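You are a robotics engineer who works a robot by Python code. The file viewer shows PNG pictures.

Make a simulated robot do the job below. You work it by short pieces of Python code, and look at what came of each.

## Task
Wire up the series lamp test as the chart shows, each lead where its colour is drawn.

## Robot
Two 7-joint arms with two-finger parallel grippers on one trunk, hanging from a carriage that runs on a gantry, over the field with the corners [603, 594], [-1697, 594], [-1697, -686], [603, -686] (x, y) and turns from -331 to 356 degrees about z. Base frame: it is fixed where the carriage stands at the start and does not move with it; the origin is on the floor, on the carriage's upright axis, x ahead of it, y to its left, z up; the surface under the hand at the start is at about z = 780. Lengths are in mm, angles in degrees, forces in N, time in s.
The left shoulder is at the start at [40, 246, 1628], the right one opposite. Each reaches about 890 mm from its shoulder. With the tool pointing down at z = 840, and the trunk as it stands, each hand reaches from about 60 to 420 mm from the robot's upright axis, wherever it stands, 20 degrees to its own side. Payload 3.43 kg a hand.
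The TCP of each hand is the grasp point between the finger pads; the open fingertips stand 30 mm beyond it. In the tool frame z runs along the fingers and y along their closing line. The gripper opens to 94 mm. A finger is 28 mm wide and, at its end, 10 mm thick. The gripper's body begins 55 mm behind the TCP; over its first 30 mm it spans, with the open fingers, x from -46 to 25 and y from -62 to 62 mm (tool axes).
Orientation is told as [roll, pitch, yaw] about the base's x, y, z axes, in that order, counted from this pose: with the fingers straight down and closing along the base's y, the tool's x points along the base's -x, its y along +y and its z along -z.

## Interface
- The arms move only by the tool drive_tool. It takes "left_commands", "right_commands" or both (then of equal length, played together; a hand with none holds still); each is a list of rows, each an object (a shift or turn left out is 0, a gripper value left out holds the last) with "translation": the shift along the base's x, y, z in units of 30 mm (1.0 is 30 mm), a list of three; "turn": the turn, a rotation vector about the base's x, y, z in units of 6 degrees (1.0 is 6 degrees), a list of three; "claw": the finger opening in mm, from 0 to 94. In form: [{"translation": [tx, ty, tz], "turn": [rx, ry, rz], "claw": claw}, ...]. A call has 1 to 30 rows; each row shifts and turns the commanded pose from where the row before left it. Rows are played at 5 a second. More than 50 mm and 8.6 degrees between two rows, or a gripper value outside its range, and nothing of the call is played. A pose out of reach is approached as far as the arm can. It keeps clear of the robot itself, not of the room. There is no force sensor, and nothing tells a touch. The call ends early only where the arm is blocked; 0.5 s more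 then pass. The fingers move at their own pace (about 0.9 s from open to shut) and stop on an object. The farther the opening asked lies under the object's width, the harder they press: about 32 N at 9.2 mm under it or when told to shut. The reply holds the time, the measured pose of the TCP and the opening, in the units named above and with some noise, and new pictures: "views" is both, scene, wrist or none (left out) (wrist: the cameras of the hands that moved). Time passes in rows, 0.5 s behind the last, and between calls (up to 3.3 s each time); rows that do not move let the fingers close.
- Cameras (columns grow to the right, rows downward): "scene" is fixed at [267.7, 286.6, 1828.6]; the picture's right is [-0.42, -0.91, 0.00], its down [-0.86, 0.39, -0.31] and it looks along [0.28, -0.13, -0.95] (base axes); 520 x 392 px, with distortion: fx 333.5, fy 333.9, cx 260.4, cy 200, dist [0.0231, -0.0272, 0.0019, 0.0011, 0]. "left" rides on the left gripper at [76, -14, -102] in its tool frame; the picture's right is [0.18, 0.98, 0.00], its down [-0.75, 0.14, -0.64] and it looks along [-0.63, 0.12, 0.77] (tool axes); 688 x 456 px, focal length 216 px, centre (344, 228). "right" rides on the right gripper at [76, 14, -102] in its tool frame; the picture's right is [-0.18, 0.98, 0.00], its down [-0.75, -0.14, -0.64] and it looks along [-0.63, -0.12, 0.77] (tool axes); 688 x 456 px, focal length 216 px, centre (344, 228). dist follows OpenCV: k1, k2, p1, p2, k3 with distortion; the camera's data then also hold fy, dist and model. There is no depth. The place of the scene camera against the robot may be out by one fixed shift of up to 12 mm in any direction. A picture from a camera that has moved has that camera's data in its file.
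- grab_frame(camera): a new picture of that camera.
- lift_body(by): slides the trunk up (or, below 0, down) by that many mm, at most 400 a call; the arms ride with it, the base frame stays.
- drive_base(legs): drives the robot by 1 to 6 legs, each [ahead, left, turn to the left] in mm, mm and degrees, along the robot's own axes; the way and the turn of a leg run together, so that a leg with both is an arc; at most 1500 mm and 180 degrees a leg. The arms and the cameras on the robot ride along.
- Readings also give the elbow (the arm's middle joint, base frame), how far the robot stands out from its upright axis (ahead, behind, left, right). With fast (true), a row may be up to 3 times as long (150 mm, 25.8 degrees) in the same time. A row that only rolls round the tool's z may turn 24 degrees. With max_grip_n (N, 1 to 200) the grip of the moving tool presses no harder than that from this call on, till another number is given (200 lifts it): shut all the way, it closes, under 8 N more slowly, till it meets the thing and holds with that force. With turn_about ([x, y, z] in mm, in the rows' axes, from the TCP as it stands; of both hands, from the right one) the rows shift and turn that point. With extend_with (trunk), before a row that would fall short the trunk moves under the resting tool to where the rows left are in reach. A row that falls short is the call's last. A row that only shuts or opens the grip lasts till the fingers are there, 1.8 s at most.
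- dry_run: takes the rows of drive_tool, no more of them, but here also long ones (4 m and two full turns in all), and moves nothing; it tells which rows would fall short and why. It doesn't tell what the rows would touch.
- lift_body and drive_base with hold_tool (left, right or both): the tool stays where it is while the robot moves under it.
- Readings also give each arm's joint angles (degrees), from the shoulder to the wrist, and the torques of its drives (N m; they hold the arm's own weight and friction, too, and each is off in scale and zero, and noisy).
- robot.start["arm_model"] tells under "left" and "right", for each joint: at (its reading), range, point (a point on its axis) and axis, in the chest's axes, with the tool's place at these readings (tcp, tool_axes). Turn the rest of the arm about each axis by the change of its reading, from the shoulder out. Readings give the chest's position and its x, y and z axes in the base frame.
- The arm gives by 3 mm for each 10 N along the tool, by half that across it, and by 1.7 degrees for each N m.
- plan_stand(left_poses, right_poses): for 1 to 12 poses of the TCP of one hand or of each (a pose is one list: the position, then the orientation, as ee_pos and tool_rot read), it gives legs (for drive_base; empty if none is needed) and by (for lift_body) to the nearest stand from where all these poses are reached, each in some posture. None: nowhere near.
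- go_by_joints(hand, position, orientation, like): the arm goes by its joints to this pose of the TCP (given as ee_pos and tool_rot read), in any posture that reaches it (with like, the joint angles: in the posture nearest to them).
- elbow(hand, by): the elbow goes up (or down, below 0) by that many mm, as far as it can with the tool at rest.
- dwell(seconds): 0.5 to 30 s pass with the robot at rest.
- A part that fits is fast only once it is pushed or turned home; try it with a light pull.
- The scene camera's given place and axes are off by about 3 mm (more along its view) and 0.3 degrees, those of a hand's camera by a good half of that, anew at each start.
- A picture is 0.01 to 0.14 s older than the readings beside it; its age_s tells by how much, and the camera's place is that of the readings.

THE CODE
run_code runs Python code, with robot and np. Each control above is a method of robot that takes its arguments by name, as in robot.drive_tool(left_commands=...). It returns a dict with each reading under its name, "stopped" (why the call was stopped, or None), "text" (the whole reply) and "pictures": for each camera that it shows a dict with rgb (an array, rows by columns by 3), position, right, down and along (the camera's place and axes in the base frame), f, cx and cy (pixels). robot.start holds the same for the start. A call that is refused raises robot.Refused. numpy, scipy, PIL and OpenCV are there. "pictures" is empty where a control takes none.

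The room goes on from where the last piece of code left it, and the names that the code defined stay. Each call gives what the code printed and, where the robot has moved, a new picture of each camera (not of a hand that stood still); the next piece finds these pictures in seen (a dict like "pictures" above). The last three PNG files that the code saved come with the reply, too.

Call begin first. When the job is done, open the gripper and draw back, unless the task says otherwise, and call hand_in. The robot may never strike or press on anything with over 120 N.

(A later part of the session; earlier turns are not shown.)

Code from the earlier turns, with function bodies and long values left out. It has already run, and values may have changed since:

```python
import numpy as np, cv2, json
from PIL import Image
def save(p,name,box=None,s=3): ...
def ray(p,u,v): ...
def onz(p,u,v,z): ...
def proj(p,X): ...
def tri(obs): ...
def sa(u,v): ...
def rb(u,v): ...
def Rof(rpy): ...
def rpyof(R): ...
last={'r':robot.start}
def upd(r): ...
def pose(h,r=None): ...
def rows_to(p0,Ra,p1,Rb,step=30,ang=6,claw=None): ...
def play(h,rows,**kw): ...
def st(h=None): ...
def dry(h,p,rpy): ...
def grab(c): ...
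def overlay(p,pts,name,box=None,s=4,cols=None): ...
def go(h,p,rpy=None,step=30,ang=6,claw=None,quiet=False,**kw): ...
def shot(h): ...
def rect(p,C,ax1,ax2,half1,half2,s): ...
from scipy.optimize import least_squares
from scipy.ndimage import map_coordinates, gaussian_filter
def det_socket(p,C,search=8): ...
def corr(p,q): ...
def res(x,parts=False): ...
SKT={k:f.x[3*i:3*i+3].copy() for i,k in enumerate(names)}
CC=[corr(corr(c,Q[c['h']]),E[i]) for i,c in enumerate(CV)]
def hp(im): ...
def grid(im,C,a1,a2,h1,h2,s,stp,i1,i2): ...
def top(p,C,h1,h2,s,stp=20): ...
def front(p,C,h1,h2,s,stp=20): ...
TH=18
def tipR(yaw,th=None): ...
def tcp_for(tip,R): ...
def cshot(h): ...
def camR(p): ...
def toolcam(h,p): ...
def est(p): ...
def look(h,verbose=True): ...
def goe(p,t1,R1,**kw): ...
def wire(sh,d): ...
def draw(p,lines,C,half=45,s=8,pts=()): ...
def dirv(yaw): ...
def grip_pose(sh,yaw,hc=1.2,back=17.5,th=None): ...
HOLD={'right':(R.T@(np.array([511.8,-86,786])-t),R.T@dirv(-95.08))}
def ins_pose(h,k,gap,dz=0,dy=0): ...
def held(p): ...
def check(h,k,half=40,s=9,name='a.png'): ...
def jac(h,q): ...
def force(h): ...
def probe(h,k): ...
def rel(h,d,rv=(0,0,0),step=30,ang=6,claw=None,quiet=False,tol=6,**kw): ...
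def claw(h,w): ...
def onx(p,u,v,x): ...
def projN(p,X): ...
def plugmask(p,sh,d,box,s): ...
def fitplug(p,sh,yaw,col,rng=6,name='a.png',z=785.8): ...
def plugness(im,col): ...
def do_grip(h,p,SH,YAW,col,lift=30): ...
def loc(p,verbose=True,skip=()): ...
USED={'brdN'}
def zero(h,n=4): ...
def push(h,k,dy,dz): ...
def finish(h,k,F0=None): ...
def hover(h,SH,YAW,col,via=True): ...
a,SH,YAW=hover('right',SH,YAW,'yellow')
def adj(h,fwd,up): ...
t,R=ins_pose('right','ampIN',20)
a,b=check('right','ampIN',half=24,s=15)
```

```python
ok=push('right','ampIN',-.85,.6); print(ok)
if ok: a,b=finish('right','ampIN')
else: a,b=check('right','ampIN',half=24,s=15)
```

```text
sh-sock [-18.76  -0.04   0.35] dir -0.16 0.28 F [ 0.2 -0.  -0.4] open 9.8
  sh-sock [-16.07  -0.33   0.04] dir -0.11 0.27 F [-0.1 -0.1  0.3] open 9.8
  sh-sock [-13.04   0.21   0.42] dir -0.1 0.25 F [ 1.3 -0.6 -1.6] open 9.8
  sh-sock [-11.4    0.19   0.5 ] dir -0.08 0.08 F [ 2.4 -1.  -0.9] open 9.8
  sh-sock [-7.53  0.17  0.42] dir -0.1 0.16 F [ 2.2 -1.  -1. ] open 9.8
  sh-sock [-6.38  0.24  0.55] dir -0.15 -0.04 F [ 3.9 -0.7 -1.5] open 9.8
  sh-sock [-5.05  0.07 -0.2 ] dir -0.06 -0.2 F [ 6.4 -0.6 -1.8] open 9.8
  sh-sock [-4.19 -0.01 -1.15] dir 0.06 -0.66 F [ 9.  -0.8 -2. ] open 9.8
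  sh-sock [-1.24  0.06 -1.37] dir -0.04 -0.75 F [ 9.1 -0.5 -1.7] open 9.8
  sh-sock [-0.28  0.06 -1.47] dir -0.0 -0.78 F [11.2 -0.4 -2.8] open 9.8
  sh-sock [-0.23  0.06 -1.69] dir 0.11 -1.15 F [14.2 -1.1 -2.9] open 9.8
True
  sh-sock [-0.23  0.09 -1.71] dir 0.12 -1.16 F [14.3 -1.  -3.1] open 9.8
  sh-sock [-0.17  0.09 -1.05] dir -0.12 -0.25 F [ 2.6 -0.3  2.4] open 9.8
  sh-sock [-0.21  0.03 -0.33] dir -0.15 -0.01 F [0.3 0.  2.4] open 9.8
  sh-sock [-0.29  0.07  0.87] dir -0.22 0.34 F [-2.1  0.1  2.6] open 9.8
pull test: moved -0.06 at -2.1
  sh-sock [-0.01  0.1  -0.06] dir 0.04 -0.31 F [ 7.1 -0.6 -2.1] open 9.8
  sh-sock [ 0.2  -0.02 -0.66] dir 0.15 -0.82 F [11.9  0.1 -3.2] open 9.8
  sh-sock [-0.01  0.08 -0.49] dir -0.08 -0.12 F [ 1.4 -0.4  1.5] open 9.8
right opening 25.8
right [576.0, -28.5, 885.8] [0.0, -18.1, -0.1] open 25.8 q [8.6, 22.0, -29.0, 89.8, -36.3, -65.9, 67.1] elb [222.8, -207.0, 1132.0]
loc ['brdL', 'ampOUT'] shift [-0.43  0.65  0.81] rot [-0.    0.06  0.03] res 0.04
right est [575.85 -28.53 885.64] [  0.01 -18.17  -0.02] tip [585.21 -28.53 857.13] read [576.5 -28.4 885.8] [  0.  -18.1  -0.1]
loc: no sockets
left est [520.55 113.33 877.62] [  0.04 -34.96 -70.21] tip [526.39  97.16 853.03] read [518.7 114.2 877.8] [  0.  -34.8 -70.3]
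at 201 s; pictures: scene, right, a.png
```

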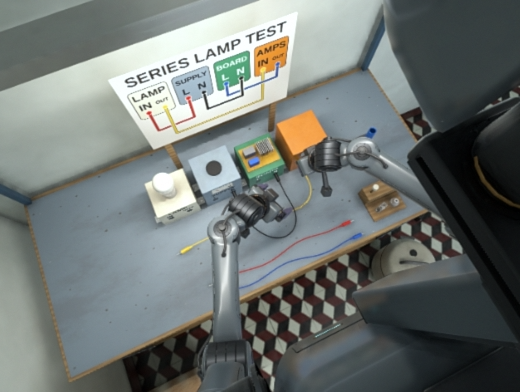

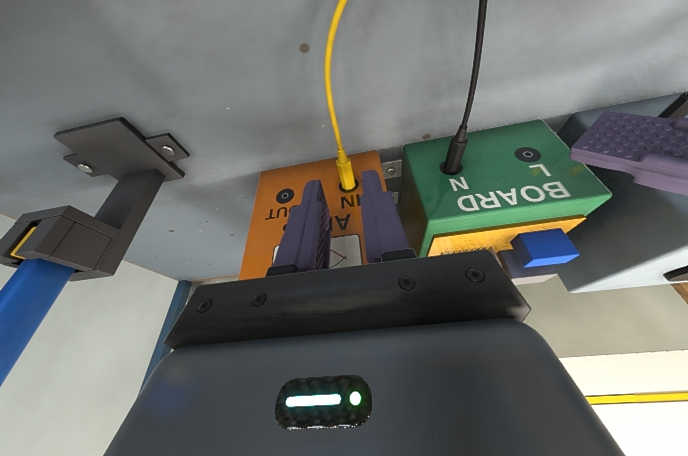

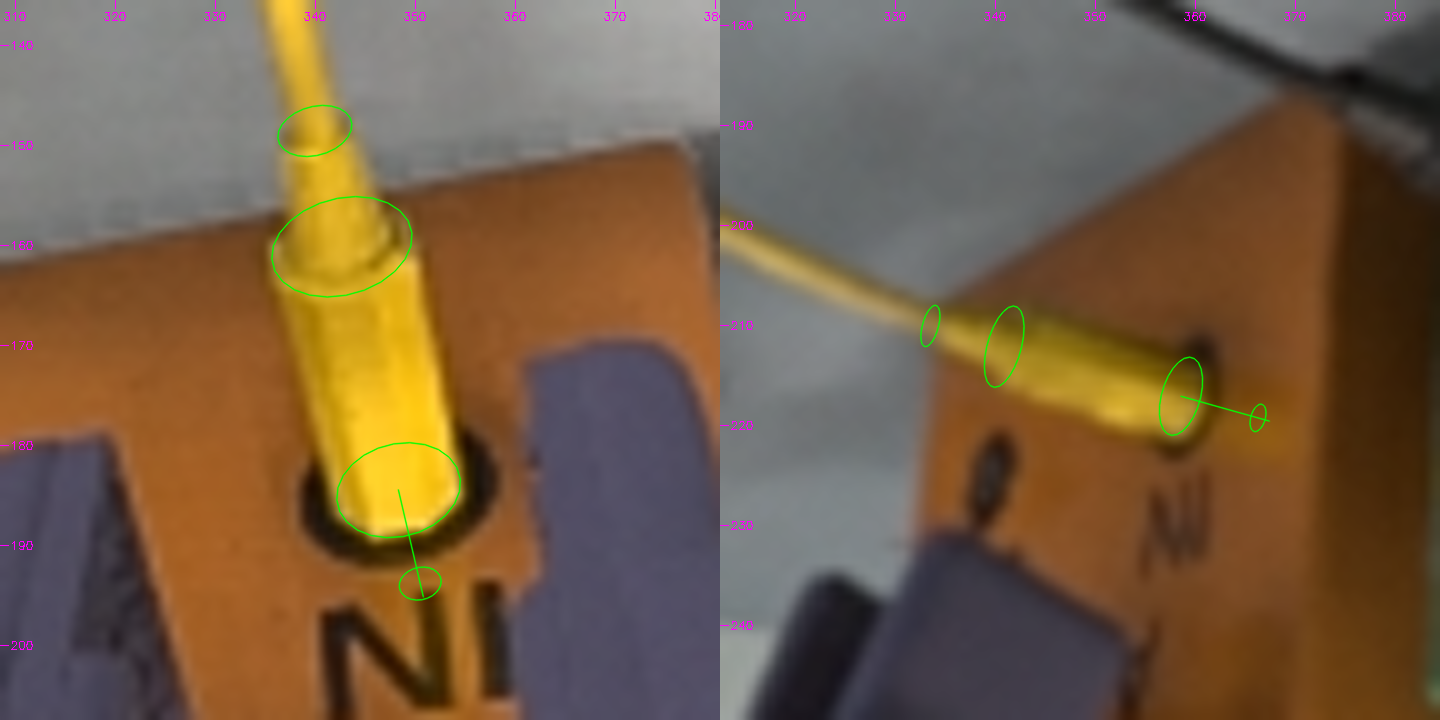

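```python
rel('right',[-55,20,15])
go('left',[500,250,900],[0,-25,-20],claw=24); go('left',[500,370,880],[0,-TH,45])
a=look('left'); SH,YAW=fitplug(a,[512,432,786],95,'yellow',8,None)
Image.fromarray(top(a,[520,380,786],110,70,4,10)).save('c.png')
a,SH,YAW=hover('left',SH,YAW,'yellow')
```

```text
right [521.5, -8.9, 901.3] [-0.1, -18.1, -0.1] open 25.8 q [1.4, 23.8, -30.5, 101.2, -34.9, -71.0, 70.0] elb [183.6, -221.8, 1126.4]
left [500.0, 249.1, 900.0] [-0.2, -25.2, -19.7] open 24.0 q [-13.1, 9.1, -25.3, 104.7, 1.3, -63.9, 6.2] elb [100.1, 438.7, 1109.2]
left [501.2, 370.9, 881.3] [0.0, -17.9, 44.8] open 24.0 q [-4.8, 13.2, -32.3, 96.8, 49.6, -78.0, 29.7] elb [148.3, 456.8, 1108.3]
loc ['lampOUT', 'supL'] shift [-0.03 -0.32  0.43] rot [-0.   -0.02 -0.01] res 0.02
left est [500.21 370.47 881.39] [  0.15 -17.95  44.73] tip [506.73 377.03 852.85] read [501.2 370.9 881.2] [  0.1 -17.9  44.7]
plug [511.08 429.32 785.8 ] 97.0 fill 0.84
left [513.9, 401.5, 848.7] [0.4, -17.9, 96.7] open 24.0 q [8.1, 6.5, -31.5, 73.8, 70.6, -85.4, 56.5] elb [221.3, 416.0, 1113.6]
loc ['lampIN'] shift [0.13 0.25 0.38] rot [-0.01 -0.01 -0.01] res 0.01
left est [513.37 402.58 847.85] [  0.27 -17.94  96.82] tip [512.14 411.74 819.31] read [514.1 401.5 848.8] [  0.3 -18.   96.7]
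plug [511.93 429.57 785.8 ] 96.97 fill 0.92
left [515.0, 402.5, 826.7] [0.0, -18.0, 97.1] open 24.0 q [6.9, 2.3, -25.1, 70.1, 64.5, -78.6, 58.4] elb [219.9, 395.3, 1111.8]
loc ['lampIN', 'lampOUT'] shift [ 0.24 -0.41  0.26] rot [ 0.01 -0.   -0.01] res 0.01
left est [514.39 401.89 827.4 ] [ -0.07 -18.03  97.31] tip [513.24 411.11 798.88] read [515.3 402.5 826.6] [  0.  -18.   97.1]
plug [511.36 429.24 785.8 ] 97.09 fill 0.89
at 211 s; pictures: scene, right, left, c.png, a.png, b.png
```

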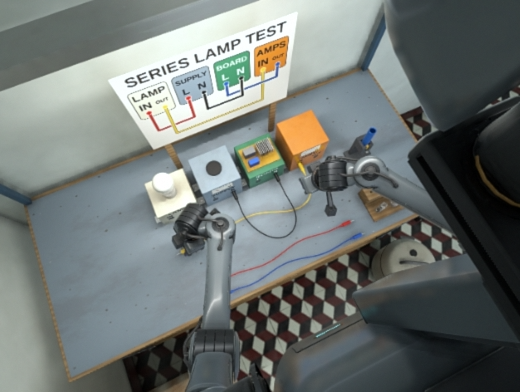

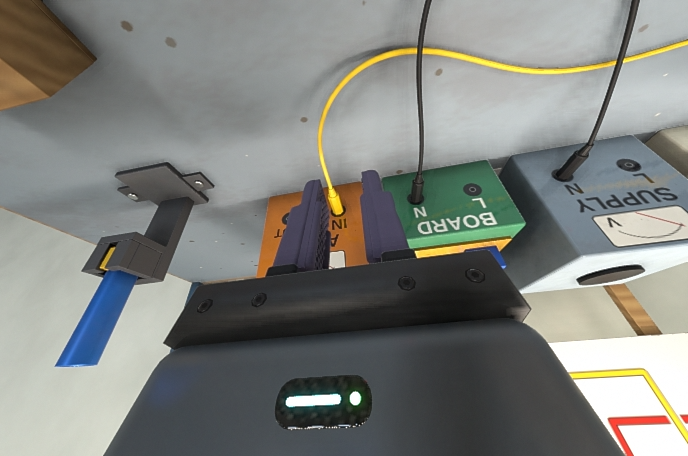

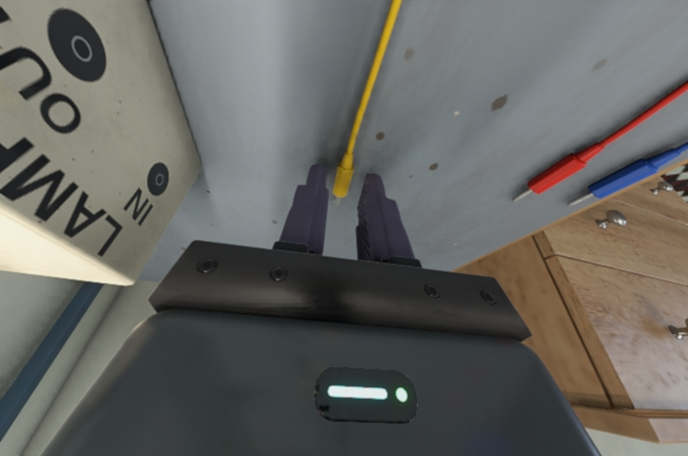

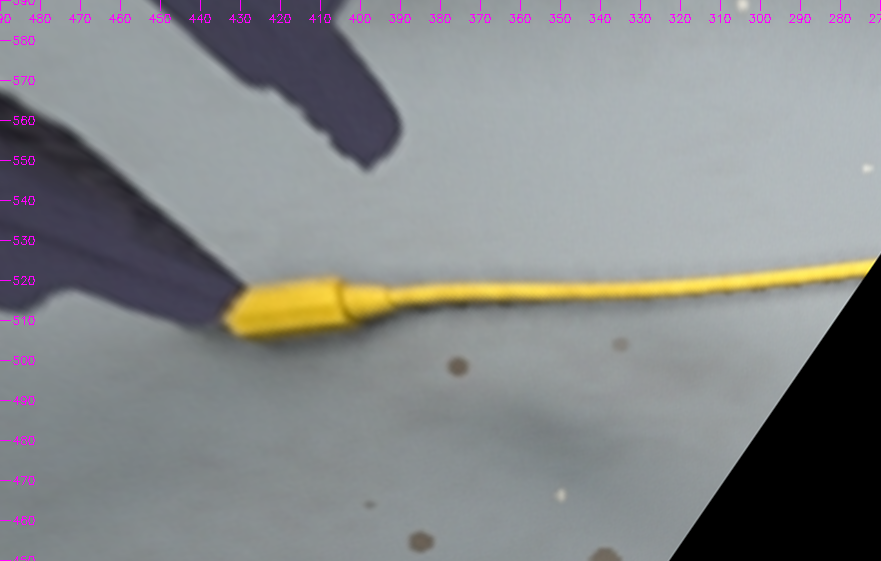

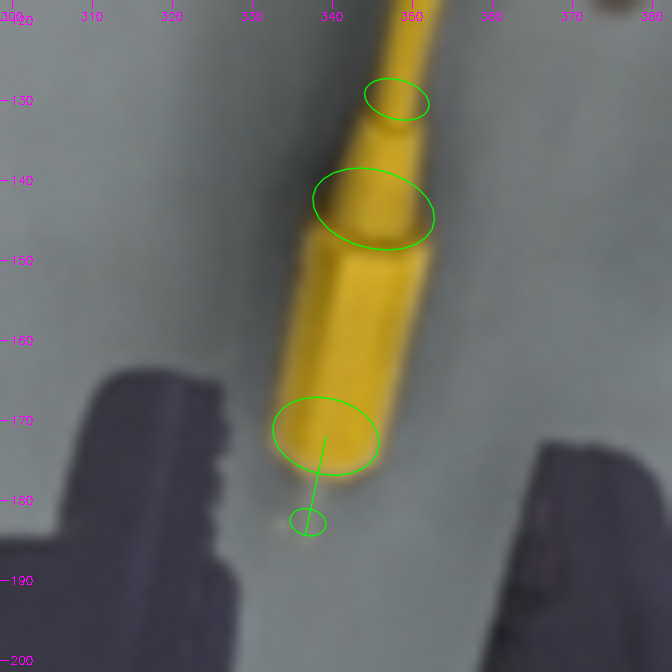

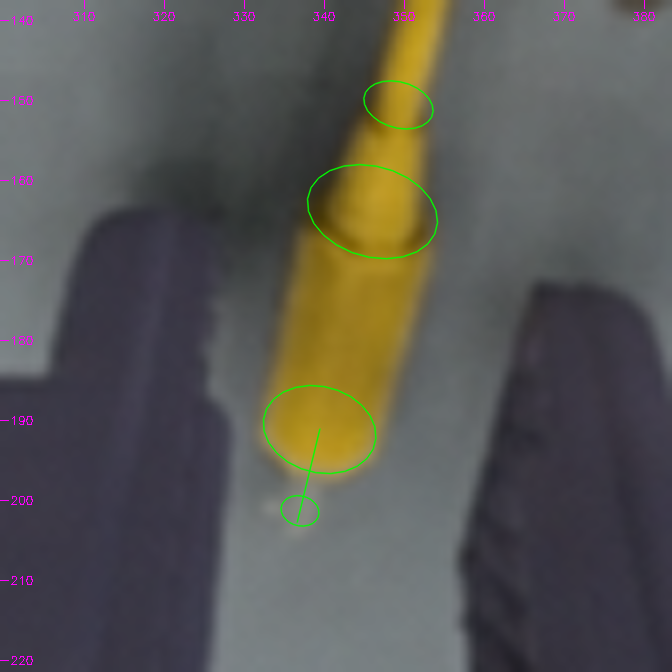

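```python
c0,c1,c2=do_grip('left',a,SH,YAW,'yellow')
assert 8.5<last['r']['left_opening']<11.5
go('left',[520,370,855],[0,-TH,50],step=15)
t,R=ins_pose('left','lampOUT',42)
go('left',t,rpyof(R),step=15)
go('right',[510,100,895],[0,-28,35],claw=94); go('right',[520,210,880],[0,-35,70])
a,b=check('left','lampOUT',name='b.png')
```

```text
left [516.4, 404.4, 815.7] [0.1, -18.1, 96.6] open 24.0 q [6.7, 0.5, -21.9, 67.8, 60.6, -75.2, 59.5] elb [218.0, 388.0, 1113.6]
loc ['lampIN'] shift [-0.92  0.88  0.44] rot [-0.03  0.04 -0.03] res 0.02
left est [514.81 403.11 815.32] [  0.24 -18.12  96.68] tip [513.6  412.36 786.81] read [516.3 404.4 815.7] [  0.1 -18.1  96.6]
left opening 9.9
loc ['lampIN'] shift [-0.92  0.86  0.4 ] rot [-0.03  0.04 -0.02] res 0.02
left est [514.79 403.19 815.3 ] [  0.24 -18.12  96.68] tip [513.58 412.44 786.79] read [516.3 404.4 815.6] [  0.1 -18.1  96.6]
in hand [-15.83   0.23  36.11] [-0.95  0.01  0.31]
left [515.9, 403.9, 843.6] [0.0, -18.1, 96.6] open 9.9 q [7.8, 5.2, -29.4, 72.8, 69.6, -83.2, 55.8] elb [221.5, 412.4, 1112.7]
loc ['lampIN'] shift [ 0.17 -0.28 -0.18] rot [ 0.01 -0.01  0.01] res 0.01
left est [514.82 403.33 844.48] [  0.09 -18.02  96.76] tip [513.68 412.54 815.96] read [515.6 403.6 843.2] [  0.1 -18.1  96.6]
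left [520.6, 370.6, 855.6] [-0.2, -18.3, 50.1] open 9.9 q [-2.3, 8.8, -29.1, 88.4, 45.9, -74.1, 34.9] elb [160.1, 432.5, 1106.7]
left [546.3, 355.3, 850.7] [0.1, -17.6, 0.4] open 9.9 q [-7.0, 4.5, -10.5, 91.1, 1.2, -66.2, 10.7] elb [139.4, 413.9, 1104.7]
right [509.1, 98.9, 895.7] [-0.2, -28.6, 35.4] open 94.2 q [13.0, 28.6, -55.3, 99.1, -23.7, -52.7, 49.5] elb [233.9, -239.2, 1145.3]
right [520.5, 211.3, 878.3] [0.0, -34.6, 69.7] open 94.2 q [24.6, 16.7, -61.6, 80.0, -36.3, -32.0, 30.4] elb [296.3, -166.8, 1148.6]
loc ['supL'] shift [0.35 0.13 0.49] rot [-0.03  0.   -0.02] res 0.03
left est [546.07 354.08 851.47] [  0.12 -17.54   0.46] tip [555.11 354.22 822.86] read [546.5 355.2 850.7] [  0.1 -17.5   0.4]
loc ['lampIN', 'supL', 'brdL'] shift [-0.8   0.27 -0.33] rot [-0.05  0.04  0.06] res 0.07
right est [519.94 210.68 879.87] [  0.13 -34.61  69.71] tip [525.79 226.69 855.18] read [520.7 211.  878.5] [  0.  -34.6  69.6]
shoulder-socket [-42.35  -1.    -0.22] dir 0.5 -0.58 tip-socket [-26.35  -0.86  -0.38]
at 223 s; pictures: scene, right, left, a.png, b.png
```

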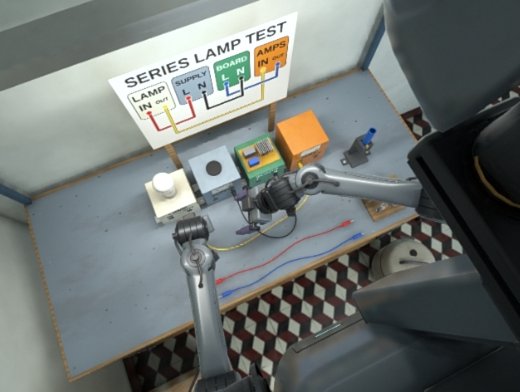

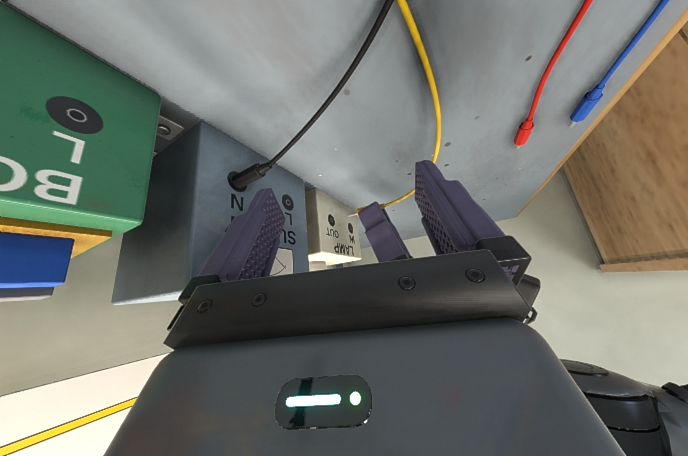

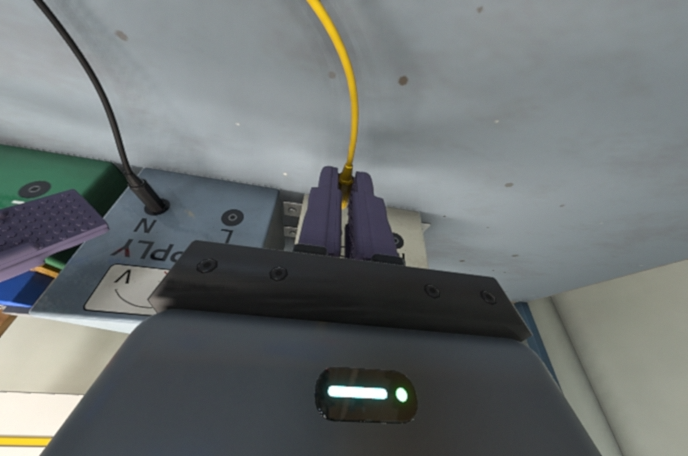

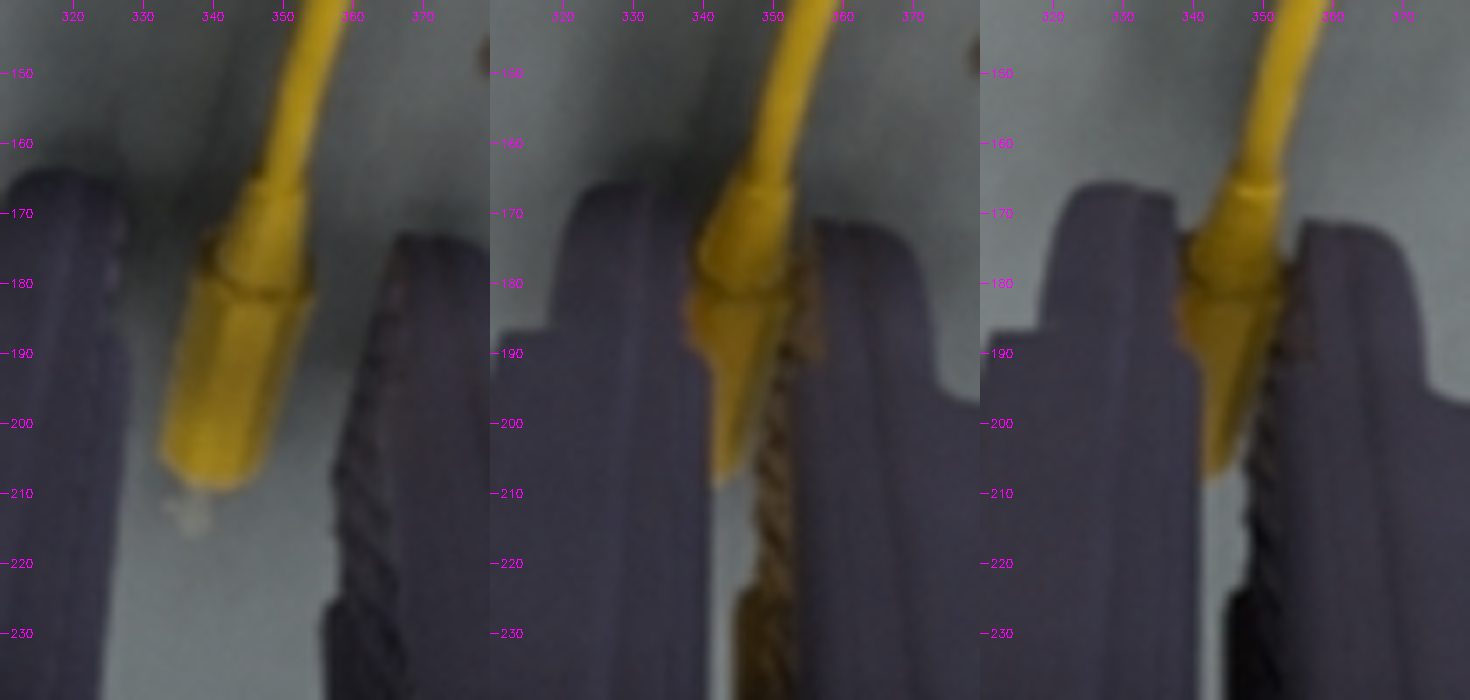

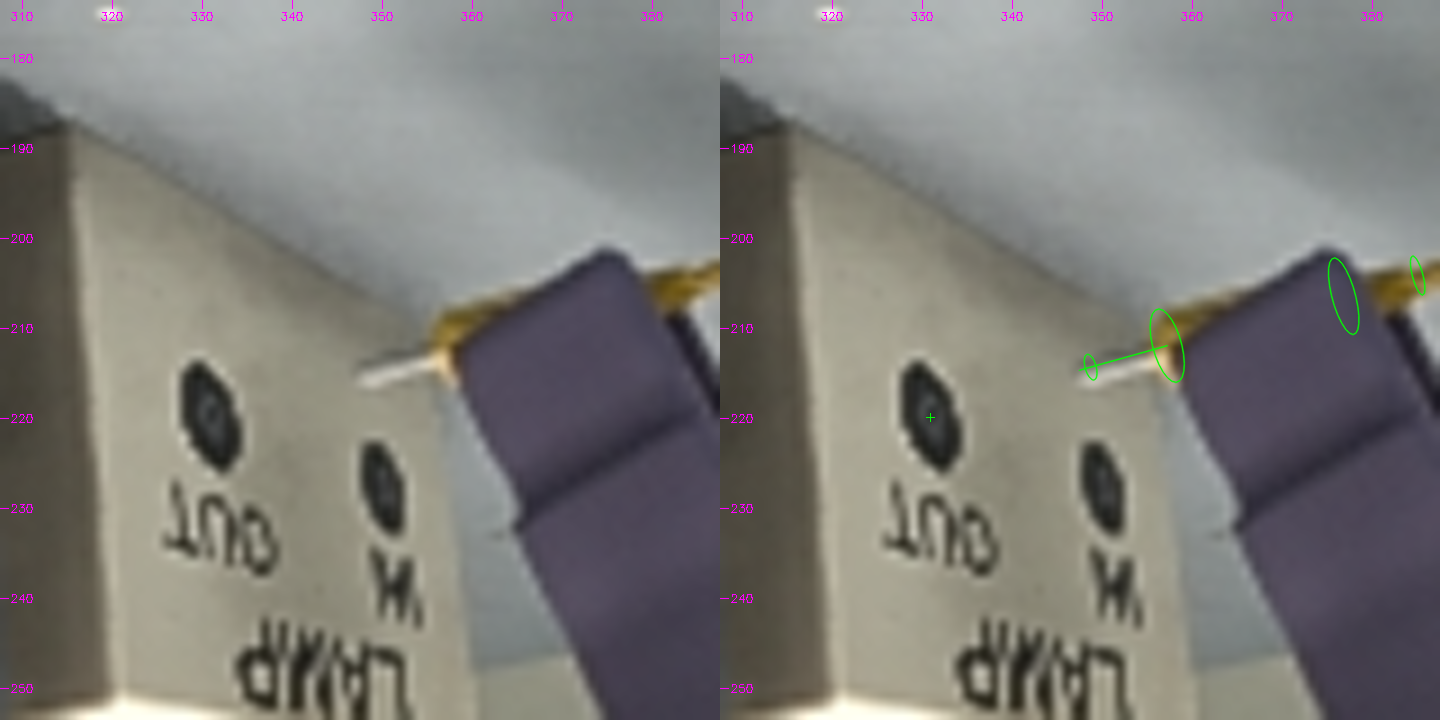

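```python
adj('left',0,.4)
t,R=ins_pose('left','lampOUT',20)
goe(a,t,R,step=8)
a,b=check('left','lampOUT',half=24,s=15)
```

```text
left [567.9, 355.0, 850.4] [-0.1, -18.0, 0.1] open 9.9 q [-3.7, 3.7, -9.5, 87.7, 0.0, -65.6, 10.2] elb [159.0, 412.1, 1104.3]
loc ['lampIN', 'supL'] shift [-0.25 -0.58  0.1 ] rot [ 0.01 -0.03  0.01] res 0.02
left est [567.58 355.05 851.28] [ -0.12 -18.11  -0.02] tip [576.91 354.99 822.77] read [568.3 355.1 850.5] [ -0.1 -18.1   0. ]
loc ['supL', 'brdL'] shift [-0.78  0.35 -0.34] rot [-0.03  0.03  0.05] res 0.06
right est [519.96 210.63 879.8 ] [  0.12 -34.58  69.71] tip [525.81 226.63 855.1 ] read [520.7 210.9 878.5] [  0.  -34.6  69.6]
shoulder-socket [-20.54  -0.4    0.26] dir -0.06 -0.01 tip-socket [-4.54 -0.42  0.25]
at 225 s; pictures: scene, left, a.png
```

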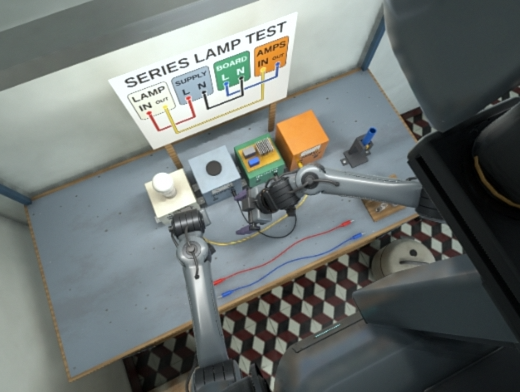

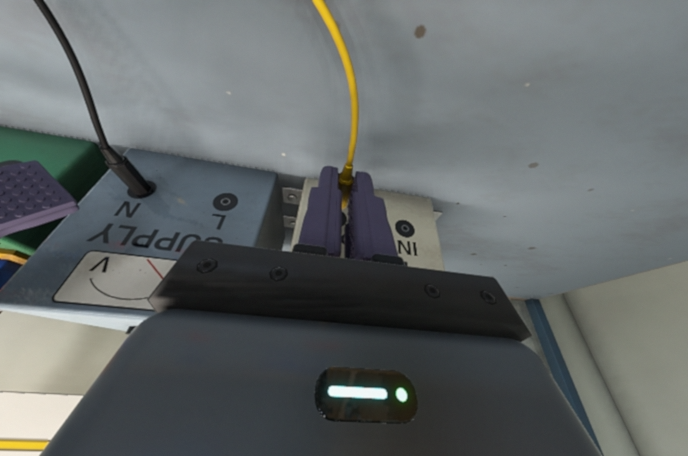

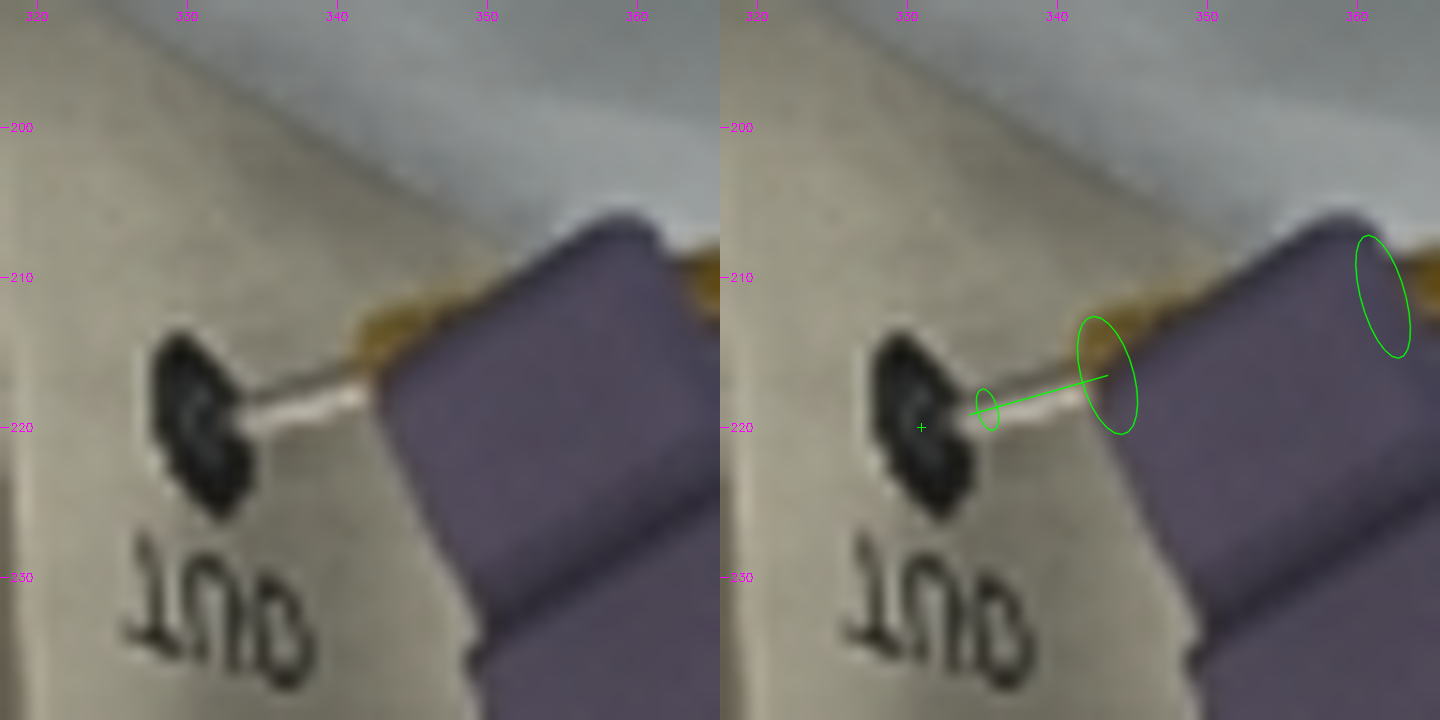

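```python
ok=push('left','lampOUT',.45,0); print(ok)
if ok: a,b=finish('left','lampOUT')
else: a,b=check('left','lampOUT',half=24,s=15)
```

```text
sh-sock [-19.45   0.11   0.27] dir -0.09 -0.09 F [-0.   0.   0.1] open 9.9
  sh-sock [-16.35   0.55  -0.08] dir -0.11 -0.15 F [-0.1  0.1  0.3] open 9.9
  sh-sock [-13.98   0.33   0.25] dir -0.05 -0.01 F [ 0.3 -0.  -0.2] open 9.9
  sh-sock [-12.18   0.33   0.09] dir -0.09 -0.13 F [ 1.9 -0.1 -0.5] open 9.9
  sh-sock [-8.85  0.5   0.08] dir -0.6 0.05 F [ 3.  -0.7 -0.5] open 9.9
  sh-sock [-7.    0.47  0.14] dir -0.47 -0.01 F [ 3.9 -1.1 -1.1] open 9.9
  sh-sock [-5.76  0.34 -0.24] dir -0.4 -0.03 F [ 6.9 -0.9 -2.2] open 9.9
  sh-sock [-5.02  0.44 -0.16] dir -0.49 -0.43 F [ 9.3 -0.5 -2.6] open 9.9
  sh-sock [-2.13  0.37 -1.26] dir -0.46 -0.64 F [ 9.3 -0.8 -0.3] open 9.9
  sh-sock [-0.42  0.37 -1.23] dir -0.49 -0.86 F [12.2 -0.9 -1.5] open 9.9
  sh-sock [-0.39  0.31 -1.47] dir -0.4 -1.18 F [16.4 -0.7 -3.5] open 9.9
True
  sh-sock [-0.37  0.32 -1.48] dir -0.4 -1.19 F [16.5 -0.7 -3.5] open 9.9
  sh-sock [-0.5   0.32 -0.03] dir -0.46 0.12 F [-1.3  0.1  3.6] open 9.9
  sh-sock [-0.46  0.38  0.67] dir -0.49 0.41 F [-3.4 -0.1  3.3] open 9.9
pull test: moved -0.09 at -3.4
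  sh-sock [-0.27  0.36 -0.13] dir -0.49 -0.38 F [ 9.6 -0.7 -1.4] open 9.9
  sh-sock [-0.34  0.28  0.35] dir -0.37 0.25 F [-1.5 -1.   3. ] open 9.9
left opening 25.9
left [573.0, 355.8, 887.0] [-0.1, -18.4, -0.5] open 25.9 q [-3.7, 3.7, -8.9, 93.4, -0.6, -71.0, 9.9] elb [155.2, 414.4, 1102.7]
loc ['lampIN', 'supL'] shift [ 0.59 -0.38  0.6 ] rot [-0.05 -0.05  0.07] res 0.1
left est [574.19 355.8  887.27] [ -0.09 -18.33  -0.41] tip [583.62 355.68 858.8 ] read [573.2 355.8 886.8] [ -0.1 -18.4  -0.5]
loc ['lampIN', 'supL', 'brdL'] shift [-0.83  0.29 -0.27] rot [-0.04  0.01  0.06] res 0.06
right est [519.56 211.16 880.28] [  0.12 -34.59  69.69] tip [525.42 227.15 855.59] read [520.1 210.9 879.9] [ -0.1 -34.6  69.7]
at 244 s; pictures: scene, left, a.png
```

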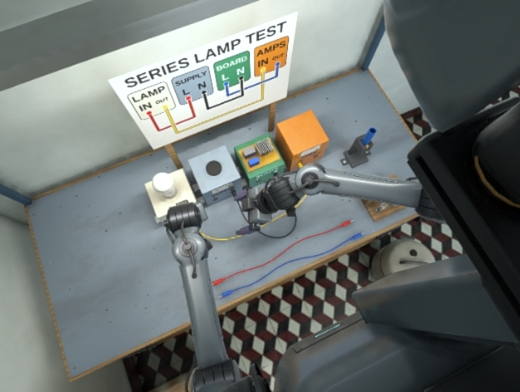

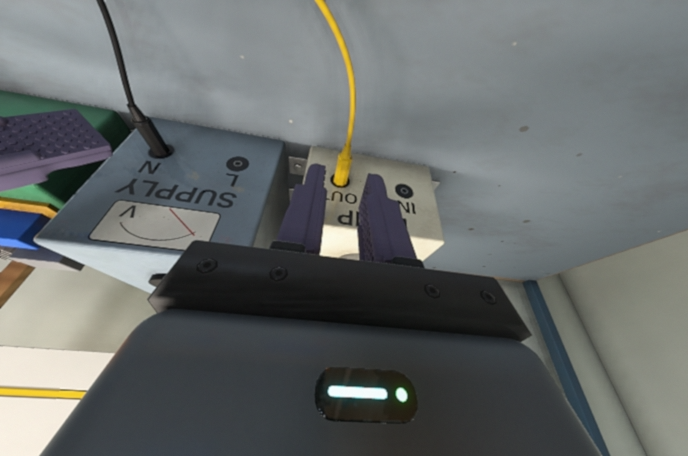

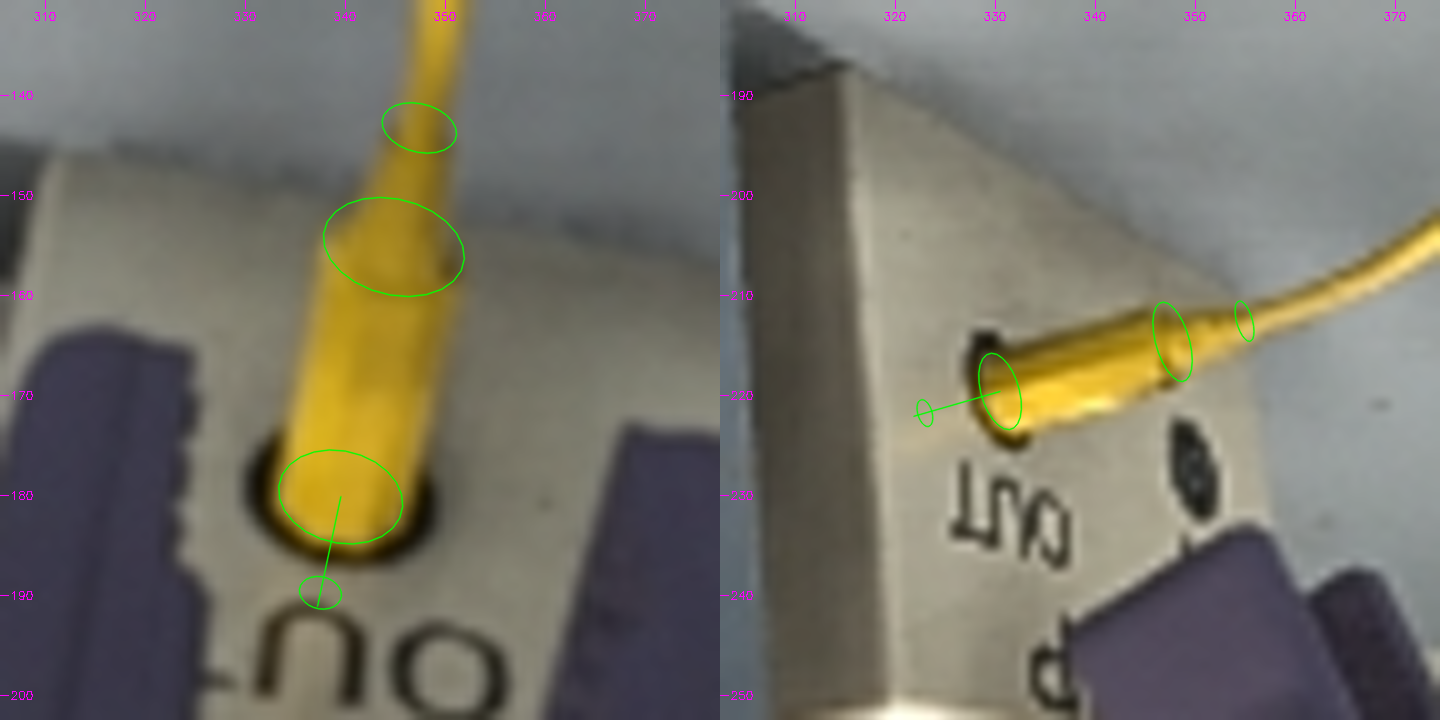

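```python
rel('left',[-55,50,25]); go('right',[490,80,905],[0,-25,15],claw=24)
fingers=np.zeros((456,688),np.uint8)
def occl(h):
    m=np.zeros((456,688),np.uint8)
    P_=np.array([[(275,183),(290,218),(280,275),(420,258),(410,200),(410,155),(435,155),(535,260),(535,320),(630,456),(100,456),(160,343),(180,290),(250,185)]],np.int32)
    if h=='left': P_=P_.copy();P_[...,0]=688-P_[...,0];P_[...,1]-=4
    cv2.fillPoly(m,P_,1); return m
OC={h:occl(h) for h in('left','right')}
LM={}
for k,X in SKT.items():
    C=X+[0,0,18.5]; best=None
    for c in CC:
        cs=projN(c,[C+[0,a_,b_] for a_ in(-17,0,17) for b_ in(-9,9)])
        if ((C-c['position'])@c['along'])<20 or cs.min()<2 or cs[:,0].max()>685 or cs[:,1].max()>450: continue
        if OC[c['h']][cs[:,1].astype(int),cs[:,0].astype(int)].any(): continue
        ar=cv2.contourArea(cv2.convexHull(cs.astype(np.float32)))*(1.5 if c['h']=='right' else 1)
        if best is None or ar>best[0]: best=(ar,c)
    LM[k]=(C,rect(best[1],C,[0,-1,0],[0,0,-1],17,8,4))
Image.fromarray(np.hstack([v[1] for v in LM.values()])).save('a.png')
def det_label(p,k):
    C,T=LM[k]; im=rect(p,C,[0,-1,0],[0,0,-1],20,11,4)
    f_=lambda x:gaussian_filter(x[...,1].astype(np.float32),1.2)
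    M=cv2.matchTemplate(f_(im),f_(T),cv2.TM_CCOEFF_NORMED); j,i=np.unravel_index(M.argmax(),M.shape)
    if min(i,j)==0 or max(i,j)==M.shape[0]-1: return None,0
    sp=lambda a_,b_,c_:.5*(a_-c_)/(a_-2*b_+c_)
    x=(i+sp(*M[j,i-1:i+2])-12)/4;y=(j+sp(*M[j-1:j+2,i])-12)/4
    return proj(p,C+[0,-x,-y]),M.max()
def loc(p,verbose=True,skip=()):
    ob=[]
    for k,X in SKT.items():
        d=X-p['position']
        if d@p['along']<20 or np.linalg.norm(d)>420: continue
        uv=proj(p,X)
        if not(12<uv[0]<676 and 12<uv[1]<330): continue
        if not(k in skip or k in USED):
            uv,Y,q,rms,rad=det_socket(p,X,3)
            if q>9 and rms<.33 and abs(rad-8.8)<.45: ob.append((k,X,uv,.12))
        uv,sc=det_label(p,k)
        if sc>.85: ob.append(('L_'+k,LM[k][0],uv,.2))
    if not ob:
        if verbose: print('loc: no sockets')
        return p
    fr=lambda e:np.concatenate([np.concatenate([(proj(corr(p,e),X)-uv)/s for k,X,uv,s in ob]),e/np.array([.6]*3+[.07]*3)])
    g=least_squares(fr,np.zeros(6),loss='soft_l1',f_scale=2.5)
    if verbose: print('loc',[o[0] for o in ob],'shift',camR(p)@g.x[:3],'res(sig)',(np.abs(g.fun[:-6]).max()).round(1))
    return corr(p,g.x)
for p in(a,b): loc(p)
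a=look('right');b=look('left')
t,R=grip_pose([378,-96,786],-90); dry('right',t,rpyof(R))
```

```text
left [519.1, 406.0, 911.5] [-0.1, -18.4, -0.5] open 25.9 q [-14.0, 0.7, 3.1, 106.4, -8.8, -73.9, 5.9] elb [96.9, 402.4, 1107.3]
right [491.4, 79.9, 905.4] [0.4, -25.3, 15.1] open 24.4 q [7.6, 28.1, -54.1, 104.4, -12.6, -65.9, 57.0] elb [206.5, -232.2, 1138.4]
loc ['lampIN', 'supL', 'L_supL', 'L_supN'] shift [-0.02  0.02  0.07] res(sig) 0.7
loc ['lampIN', 'supL', 'brdL', 'L_brdL'] shift [-0.07 -0.01  0.04] res(sig) 1.1
loc ['L_lampOUT', 'supL', 'L_supL', 'L_supN', 'L_ampIN', 'ampOUT', 'L_ampOUT'] shift [-0.82  0.2   0.31] res(sig) 0.8
right est [490.51  80.05 905.58] [  0.26 -25.22  15.04] tip [502.82  83.5  878.44] read [491.2  80.  905.3] [  0.3 -25.3  15.2]
loc ['lampIN', 'L_lampIN', 'supL', 'L_supL', 'L_supN', 'L_brdL'] shift [ 0.21 -0.35 -0.52] res(sig) 1.4
left est [518.5  406.   911.48] [ -0.01 -18.33  -0.4 ] tip [527.94 405.92 883.01] read [518.9 405.7 911.5] [ -0.1 -18.4  -0.5]
every row is in reach
at 248 s; pictures: scene, right, left, a.png
```

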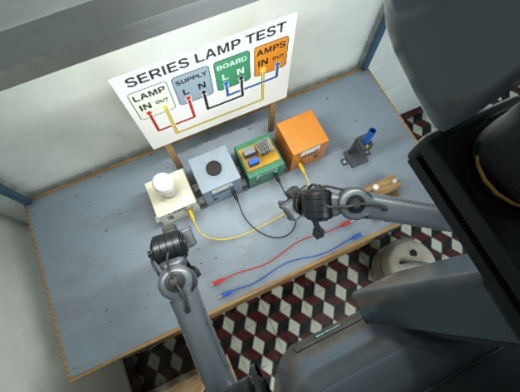

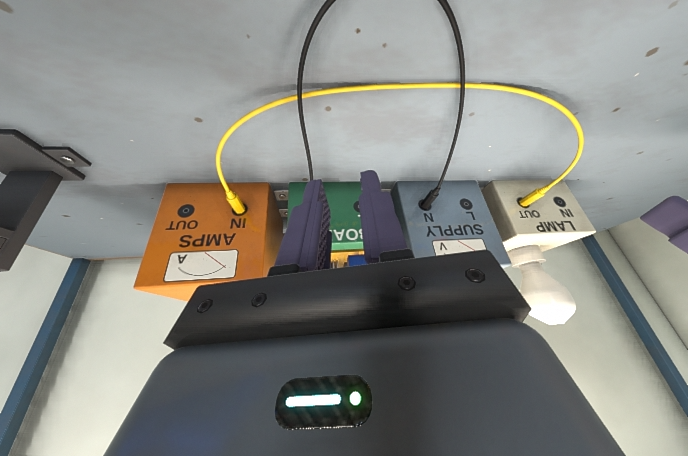

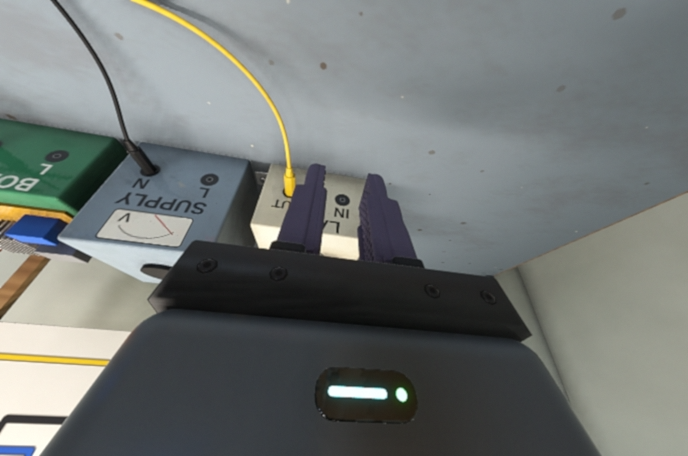

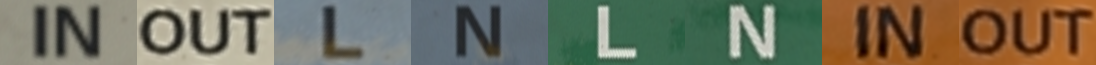

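```python
go('right',[410,-30,885],[0,-TH,-50])
a=look('right'); SH,YAW=fitplug(a,[378,-95,786],-90,'red',6,None)
a,SH,YAW=hover('right',SH,YAW,'red')
```

```text
right [409.4, -30.9, 886.7] [-0.2, -17.9, -50.0] open 24.4 q [-3.1, 32.1, -54.5, 109.4, 23.9, -86.3, 84.7] elb [147.7, -254.3, 1144.3]
loc ['L_brdN', 'L_ampIN', 'ampOUT'] shift [ 0.   -0.07 -1.24] res(sig) 0.6
right est [409.73 -31.41 885.41] [ -0.11 -17.73 -49.98] tip [415.56 -38.45 856.84] read [409.5 -30.9 886.7] [ -0.1 -17.9 -50. ]
plug [378.8 -94.6 785.8] -90.48 fill 0.86
right [377.8, -67.3, 847.0] [0.2, -18.0, -90.6] open 24.4 q [-7.5, 26.5, -49.1, 101.0, 40.1, -90.0, 102.5] elb [127.0, -225.8, 1131.2]
loc: no sockets
right est [377.63 -66.66 846.48] [ -0.06 -17.92 -90.73] tip [377.48 -75.9  817.93] read [377.6 -67.2 846.9] [  0.  -18.  -90.4]
plug [378.44 -92.81 785.8 ] -90.95 fill 0.85
right [381.1, -67.2, 827.7] [0.0, -18.0, -90.4] open 24.4 q [-8.5, 23.7, -46.7, 96.9, 39.0, -86.8, 101.0] elb [121.6, -211.2, 1123.0]
loc: no sockets
right est [380.   -65.37 826.63] [  0.01 -17.9  -90.59] tip [379.91 -74.59 798.08] read [381.2 -67.  827.8] [  0.  -18.  -90.4]
plug [378.85 -90.28 785.8 ] -91.26 fill 0.78
at 255 s; pictures: scene, right, a.png, b.png
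```

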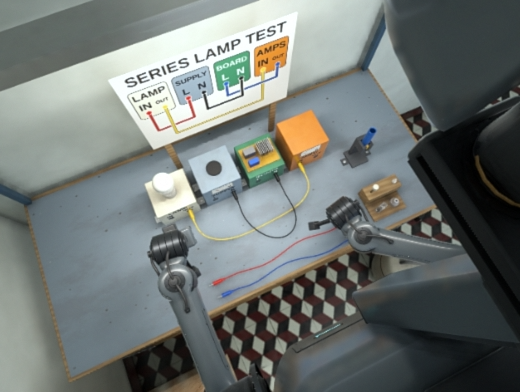

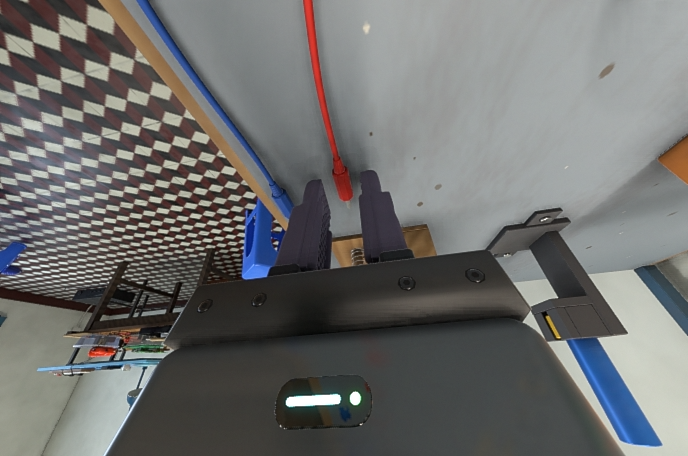

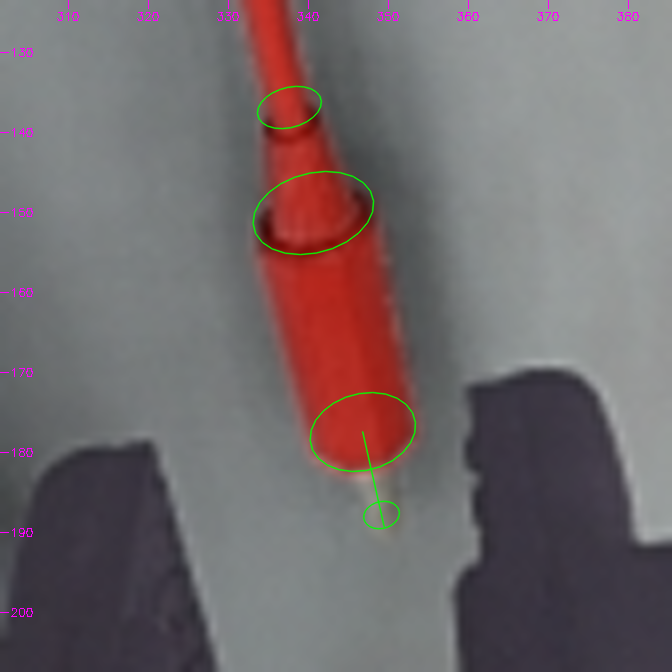

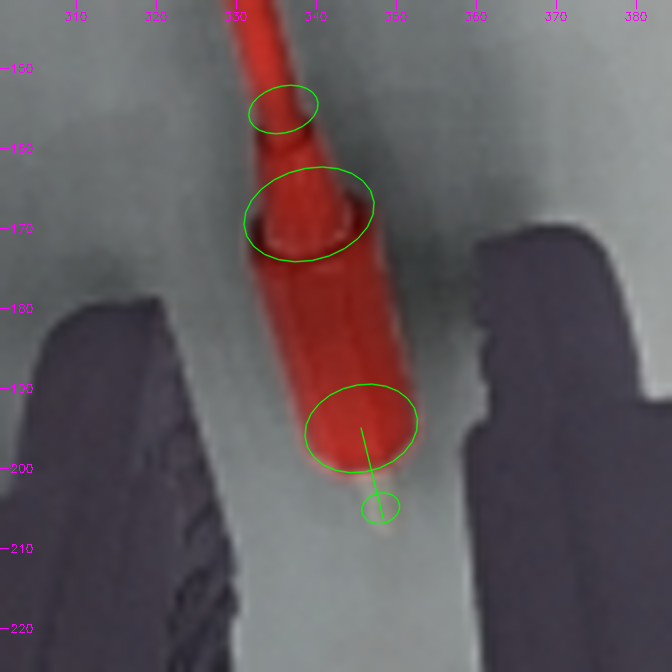

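```python
def fuse(p,SHtrue,YAW,col):
    SHs,_=fitplug(p,SHtrue,YAW,col,4,None)
    C=SHs-14*dirv(YAW); v=C-p['position']; k=v[:2]/-v[2]
    t,R=est(p)
    A=np.vstack([np.eye(3)/.8,np.eye(3)/.9,np.array([[1,0,k[0]],[0,1,k[1]]])/.45])
    y=np.r_[np.zeros(3),(p['tcp']-t)/.9,(np.array(SHtrue)[:2]-SHs[:2])/.45]
    d=np.linalg.lstsq(A,y,rcond=None)[0]; o=dict(p); o['position']=p['position']+d
    print('fuse shift',d,'tip',t+d+R@[0,0,30]); return o
def do_grip2(h,SH,YAW,col,lift=30):
    p=fuse(look(h,False),SH,YAW,col); S1,Y1=fitplug(p,SH,YAW,col,2,None)
    t,R=grip_pose(S1,Y1); goe(p,t,R,step=6)
    c0=fuse(look(h,False),SH,YAW,col); S1,Y1=fitplug(c0,SH,YAW,col,2,None)
    t,R=est(c0); s=R.T@(S1+[0,0,.1]-t); d=R.T@dirv(Y1); print('in hand',s,d)
    claw(h,0); c1=look(h,False)
    s[1]=0;d[1]=0;d/=np.linalg.norm(d);HOLD[h]=(s,d)
    rel(h,[0,0,lift],step=10); c2=look(h,False)
    Image.fromarray(np.hstack([overlay(x,[],None,(310,140,380,240),7) for x in(c0,c1,c2)])).save('a.png')
    assert 8.5<last['r'][h+'_opening']<11.5
do_grip2('right',np.array([378.8,-94.3,785.8]),-90.8,'red')
```

```text
plug [378.84 -90.43 785.8 ] -91.22 fill 0.78
fuse shift [ 0.32 -1.72  1.54] tip [380.25 -76.21 799.7 ]
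plug [378.99 -94.01 785.8 ] -91.03 fill 0.82
right [378.5, -67.2, 813.5] [-0.1, -18.0, -91.0] open 24.4 q [-9.2, 21.7, -45.0, 94.0, 38.4, -84.4, 100.5] elb [116.6, -199.2, 1123.2]
plug [379.47 -92.56 785.8 ] -91.24 fill 0.71
fuse shift [-0.53 -0.47  0.83] tip [379.07 -77.05 785.73]
plug [378.77 -94.22 785.8 ] -91.24 fill 0.73
in hand [-16.39  -0.    35.12] [-0.95 -0.    0.31]
right opening 9.8
right [378.8, -67.4, 844.1] [0.0, -17.9, -91.0] open 9.8 q [-7.6, 25.9, -48.8, 100.3, 40.7, -89.9, 101.8] elb [126.5, -222.9, 1131.4]
at 259 s; pictures: scene, right, a.png
```

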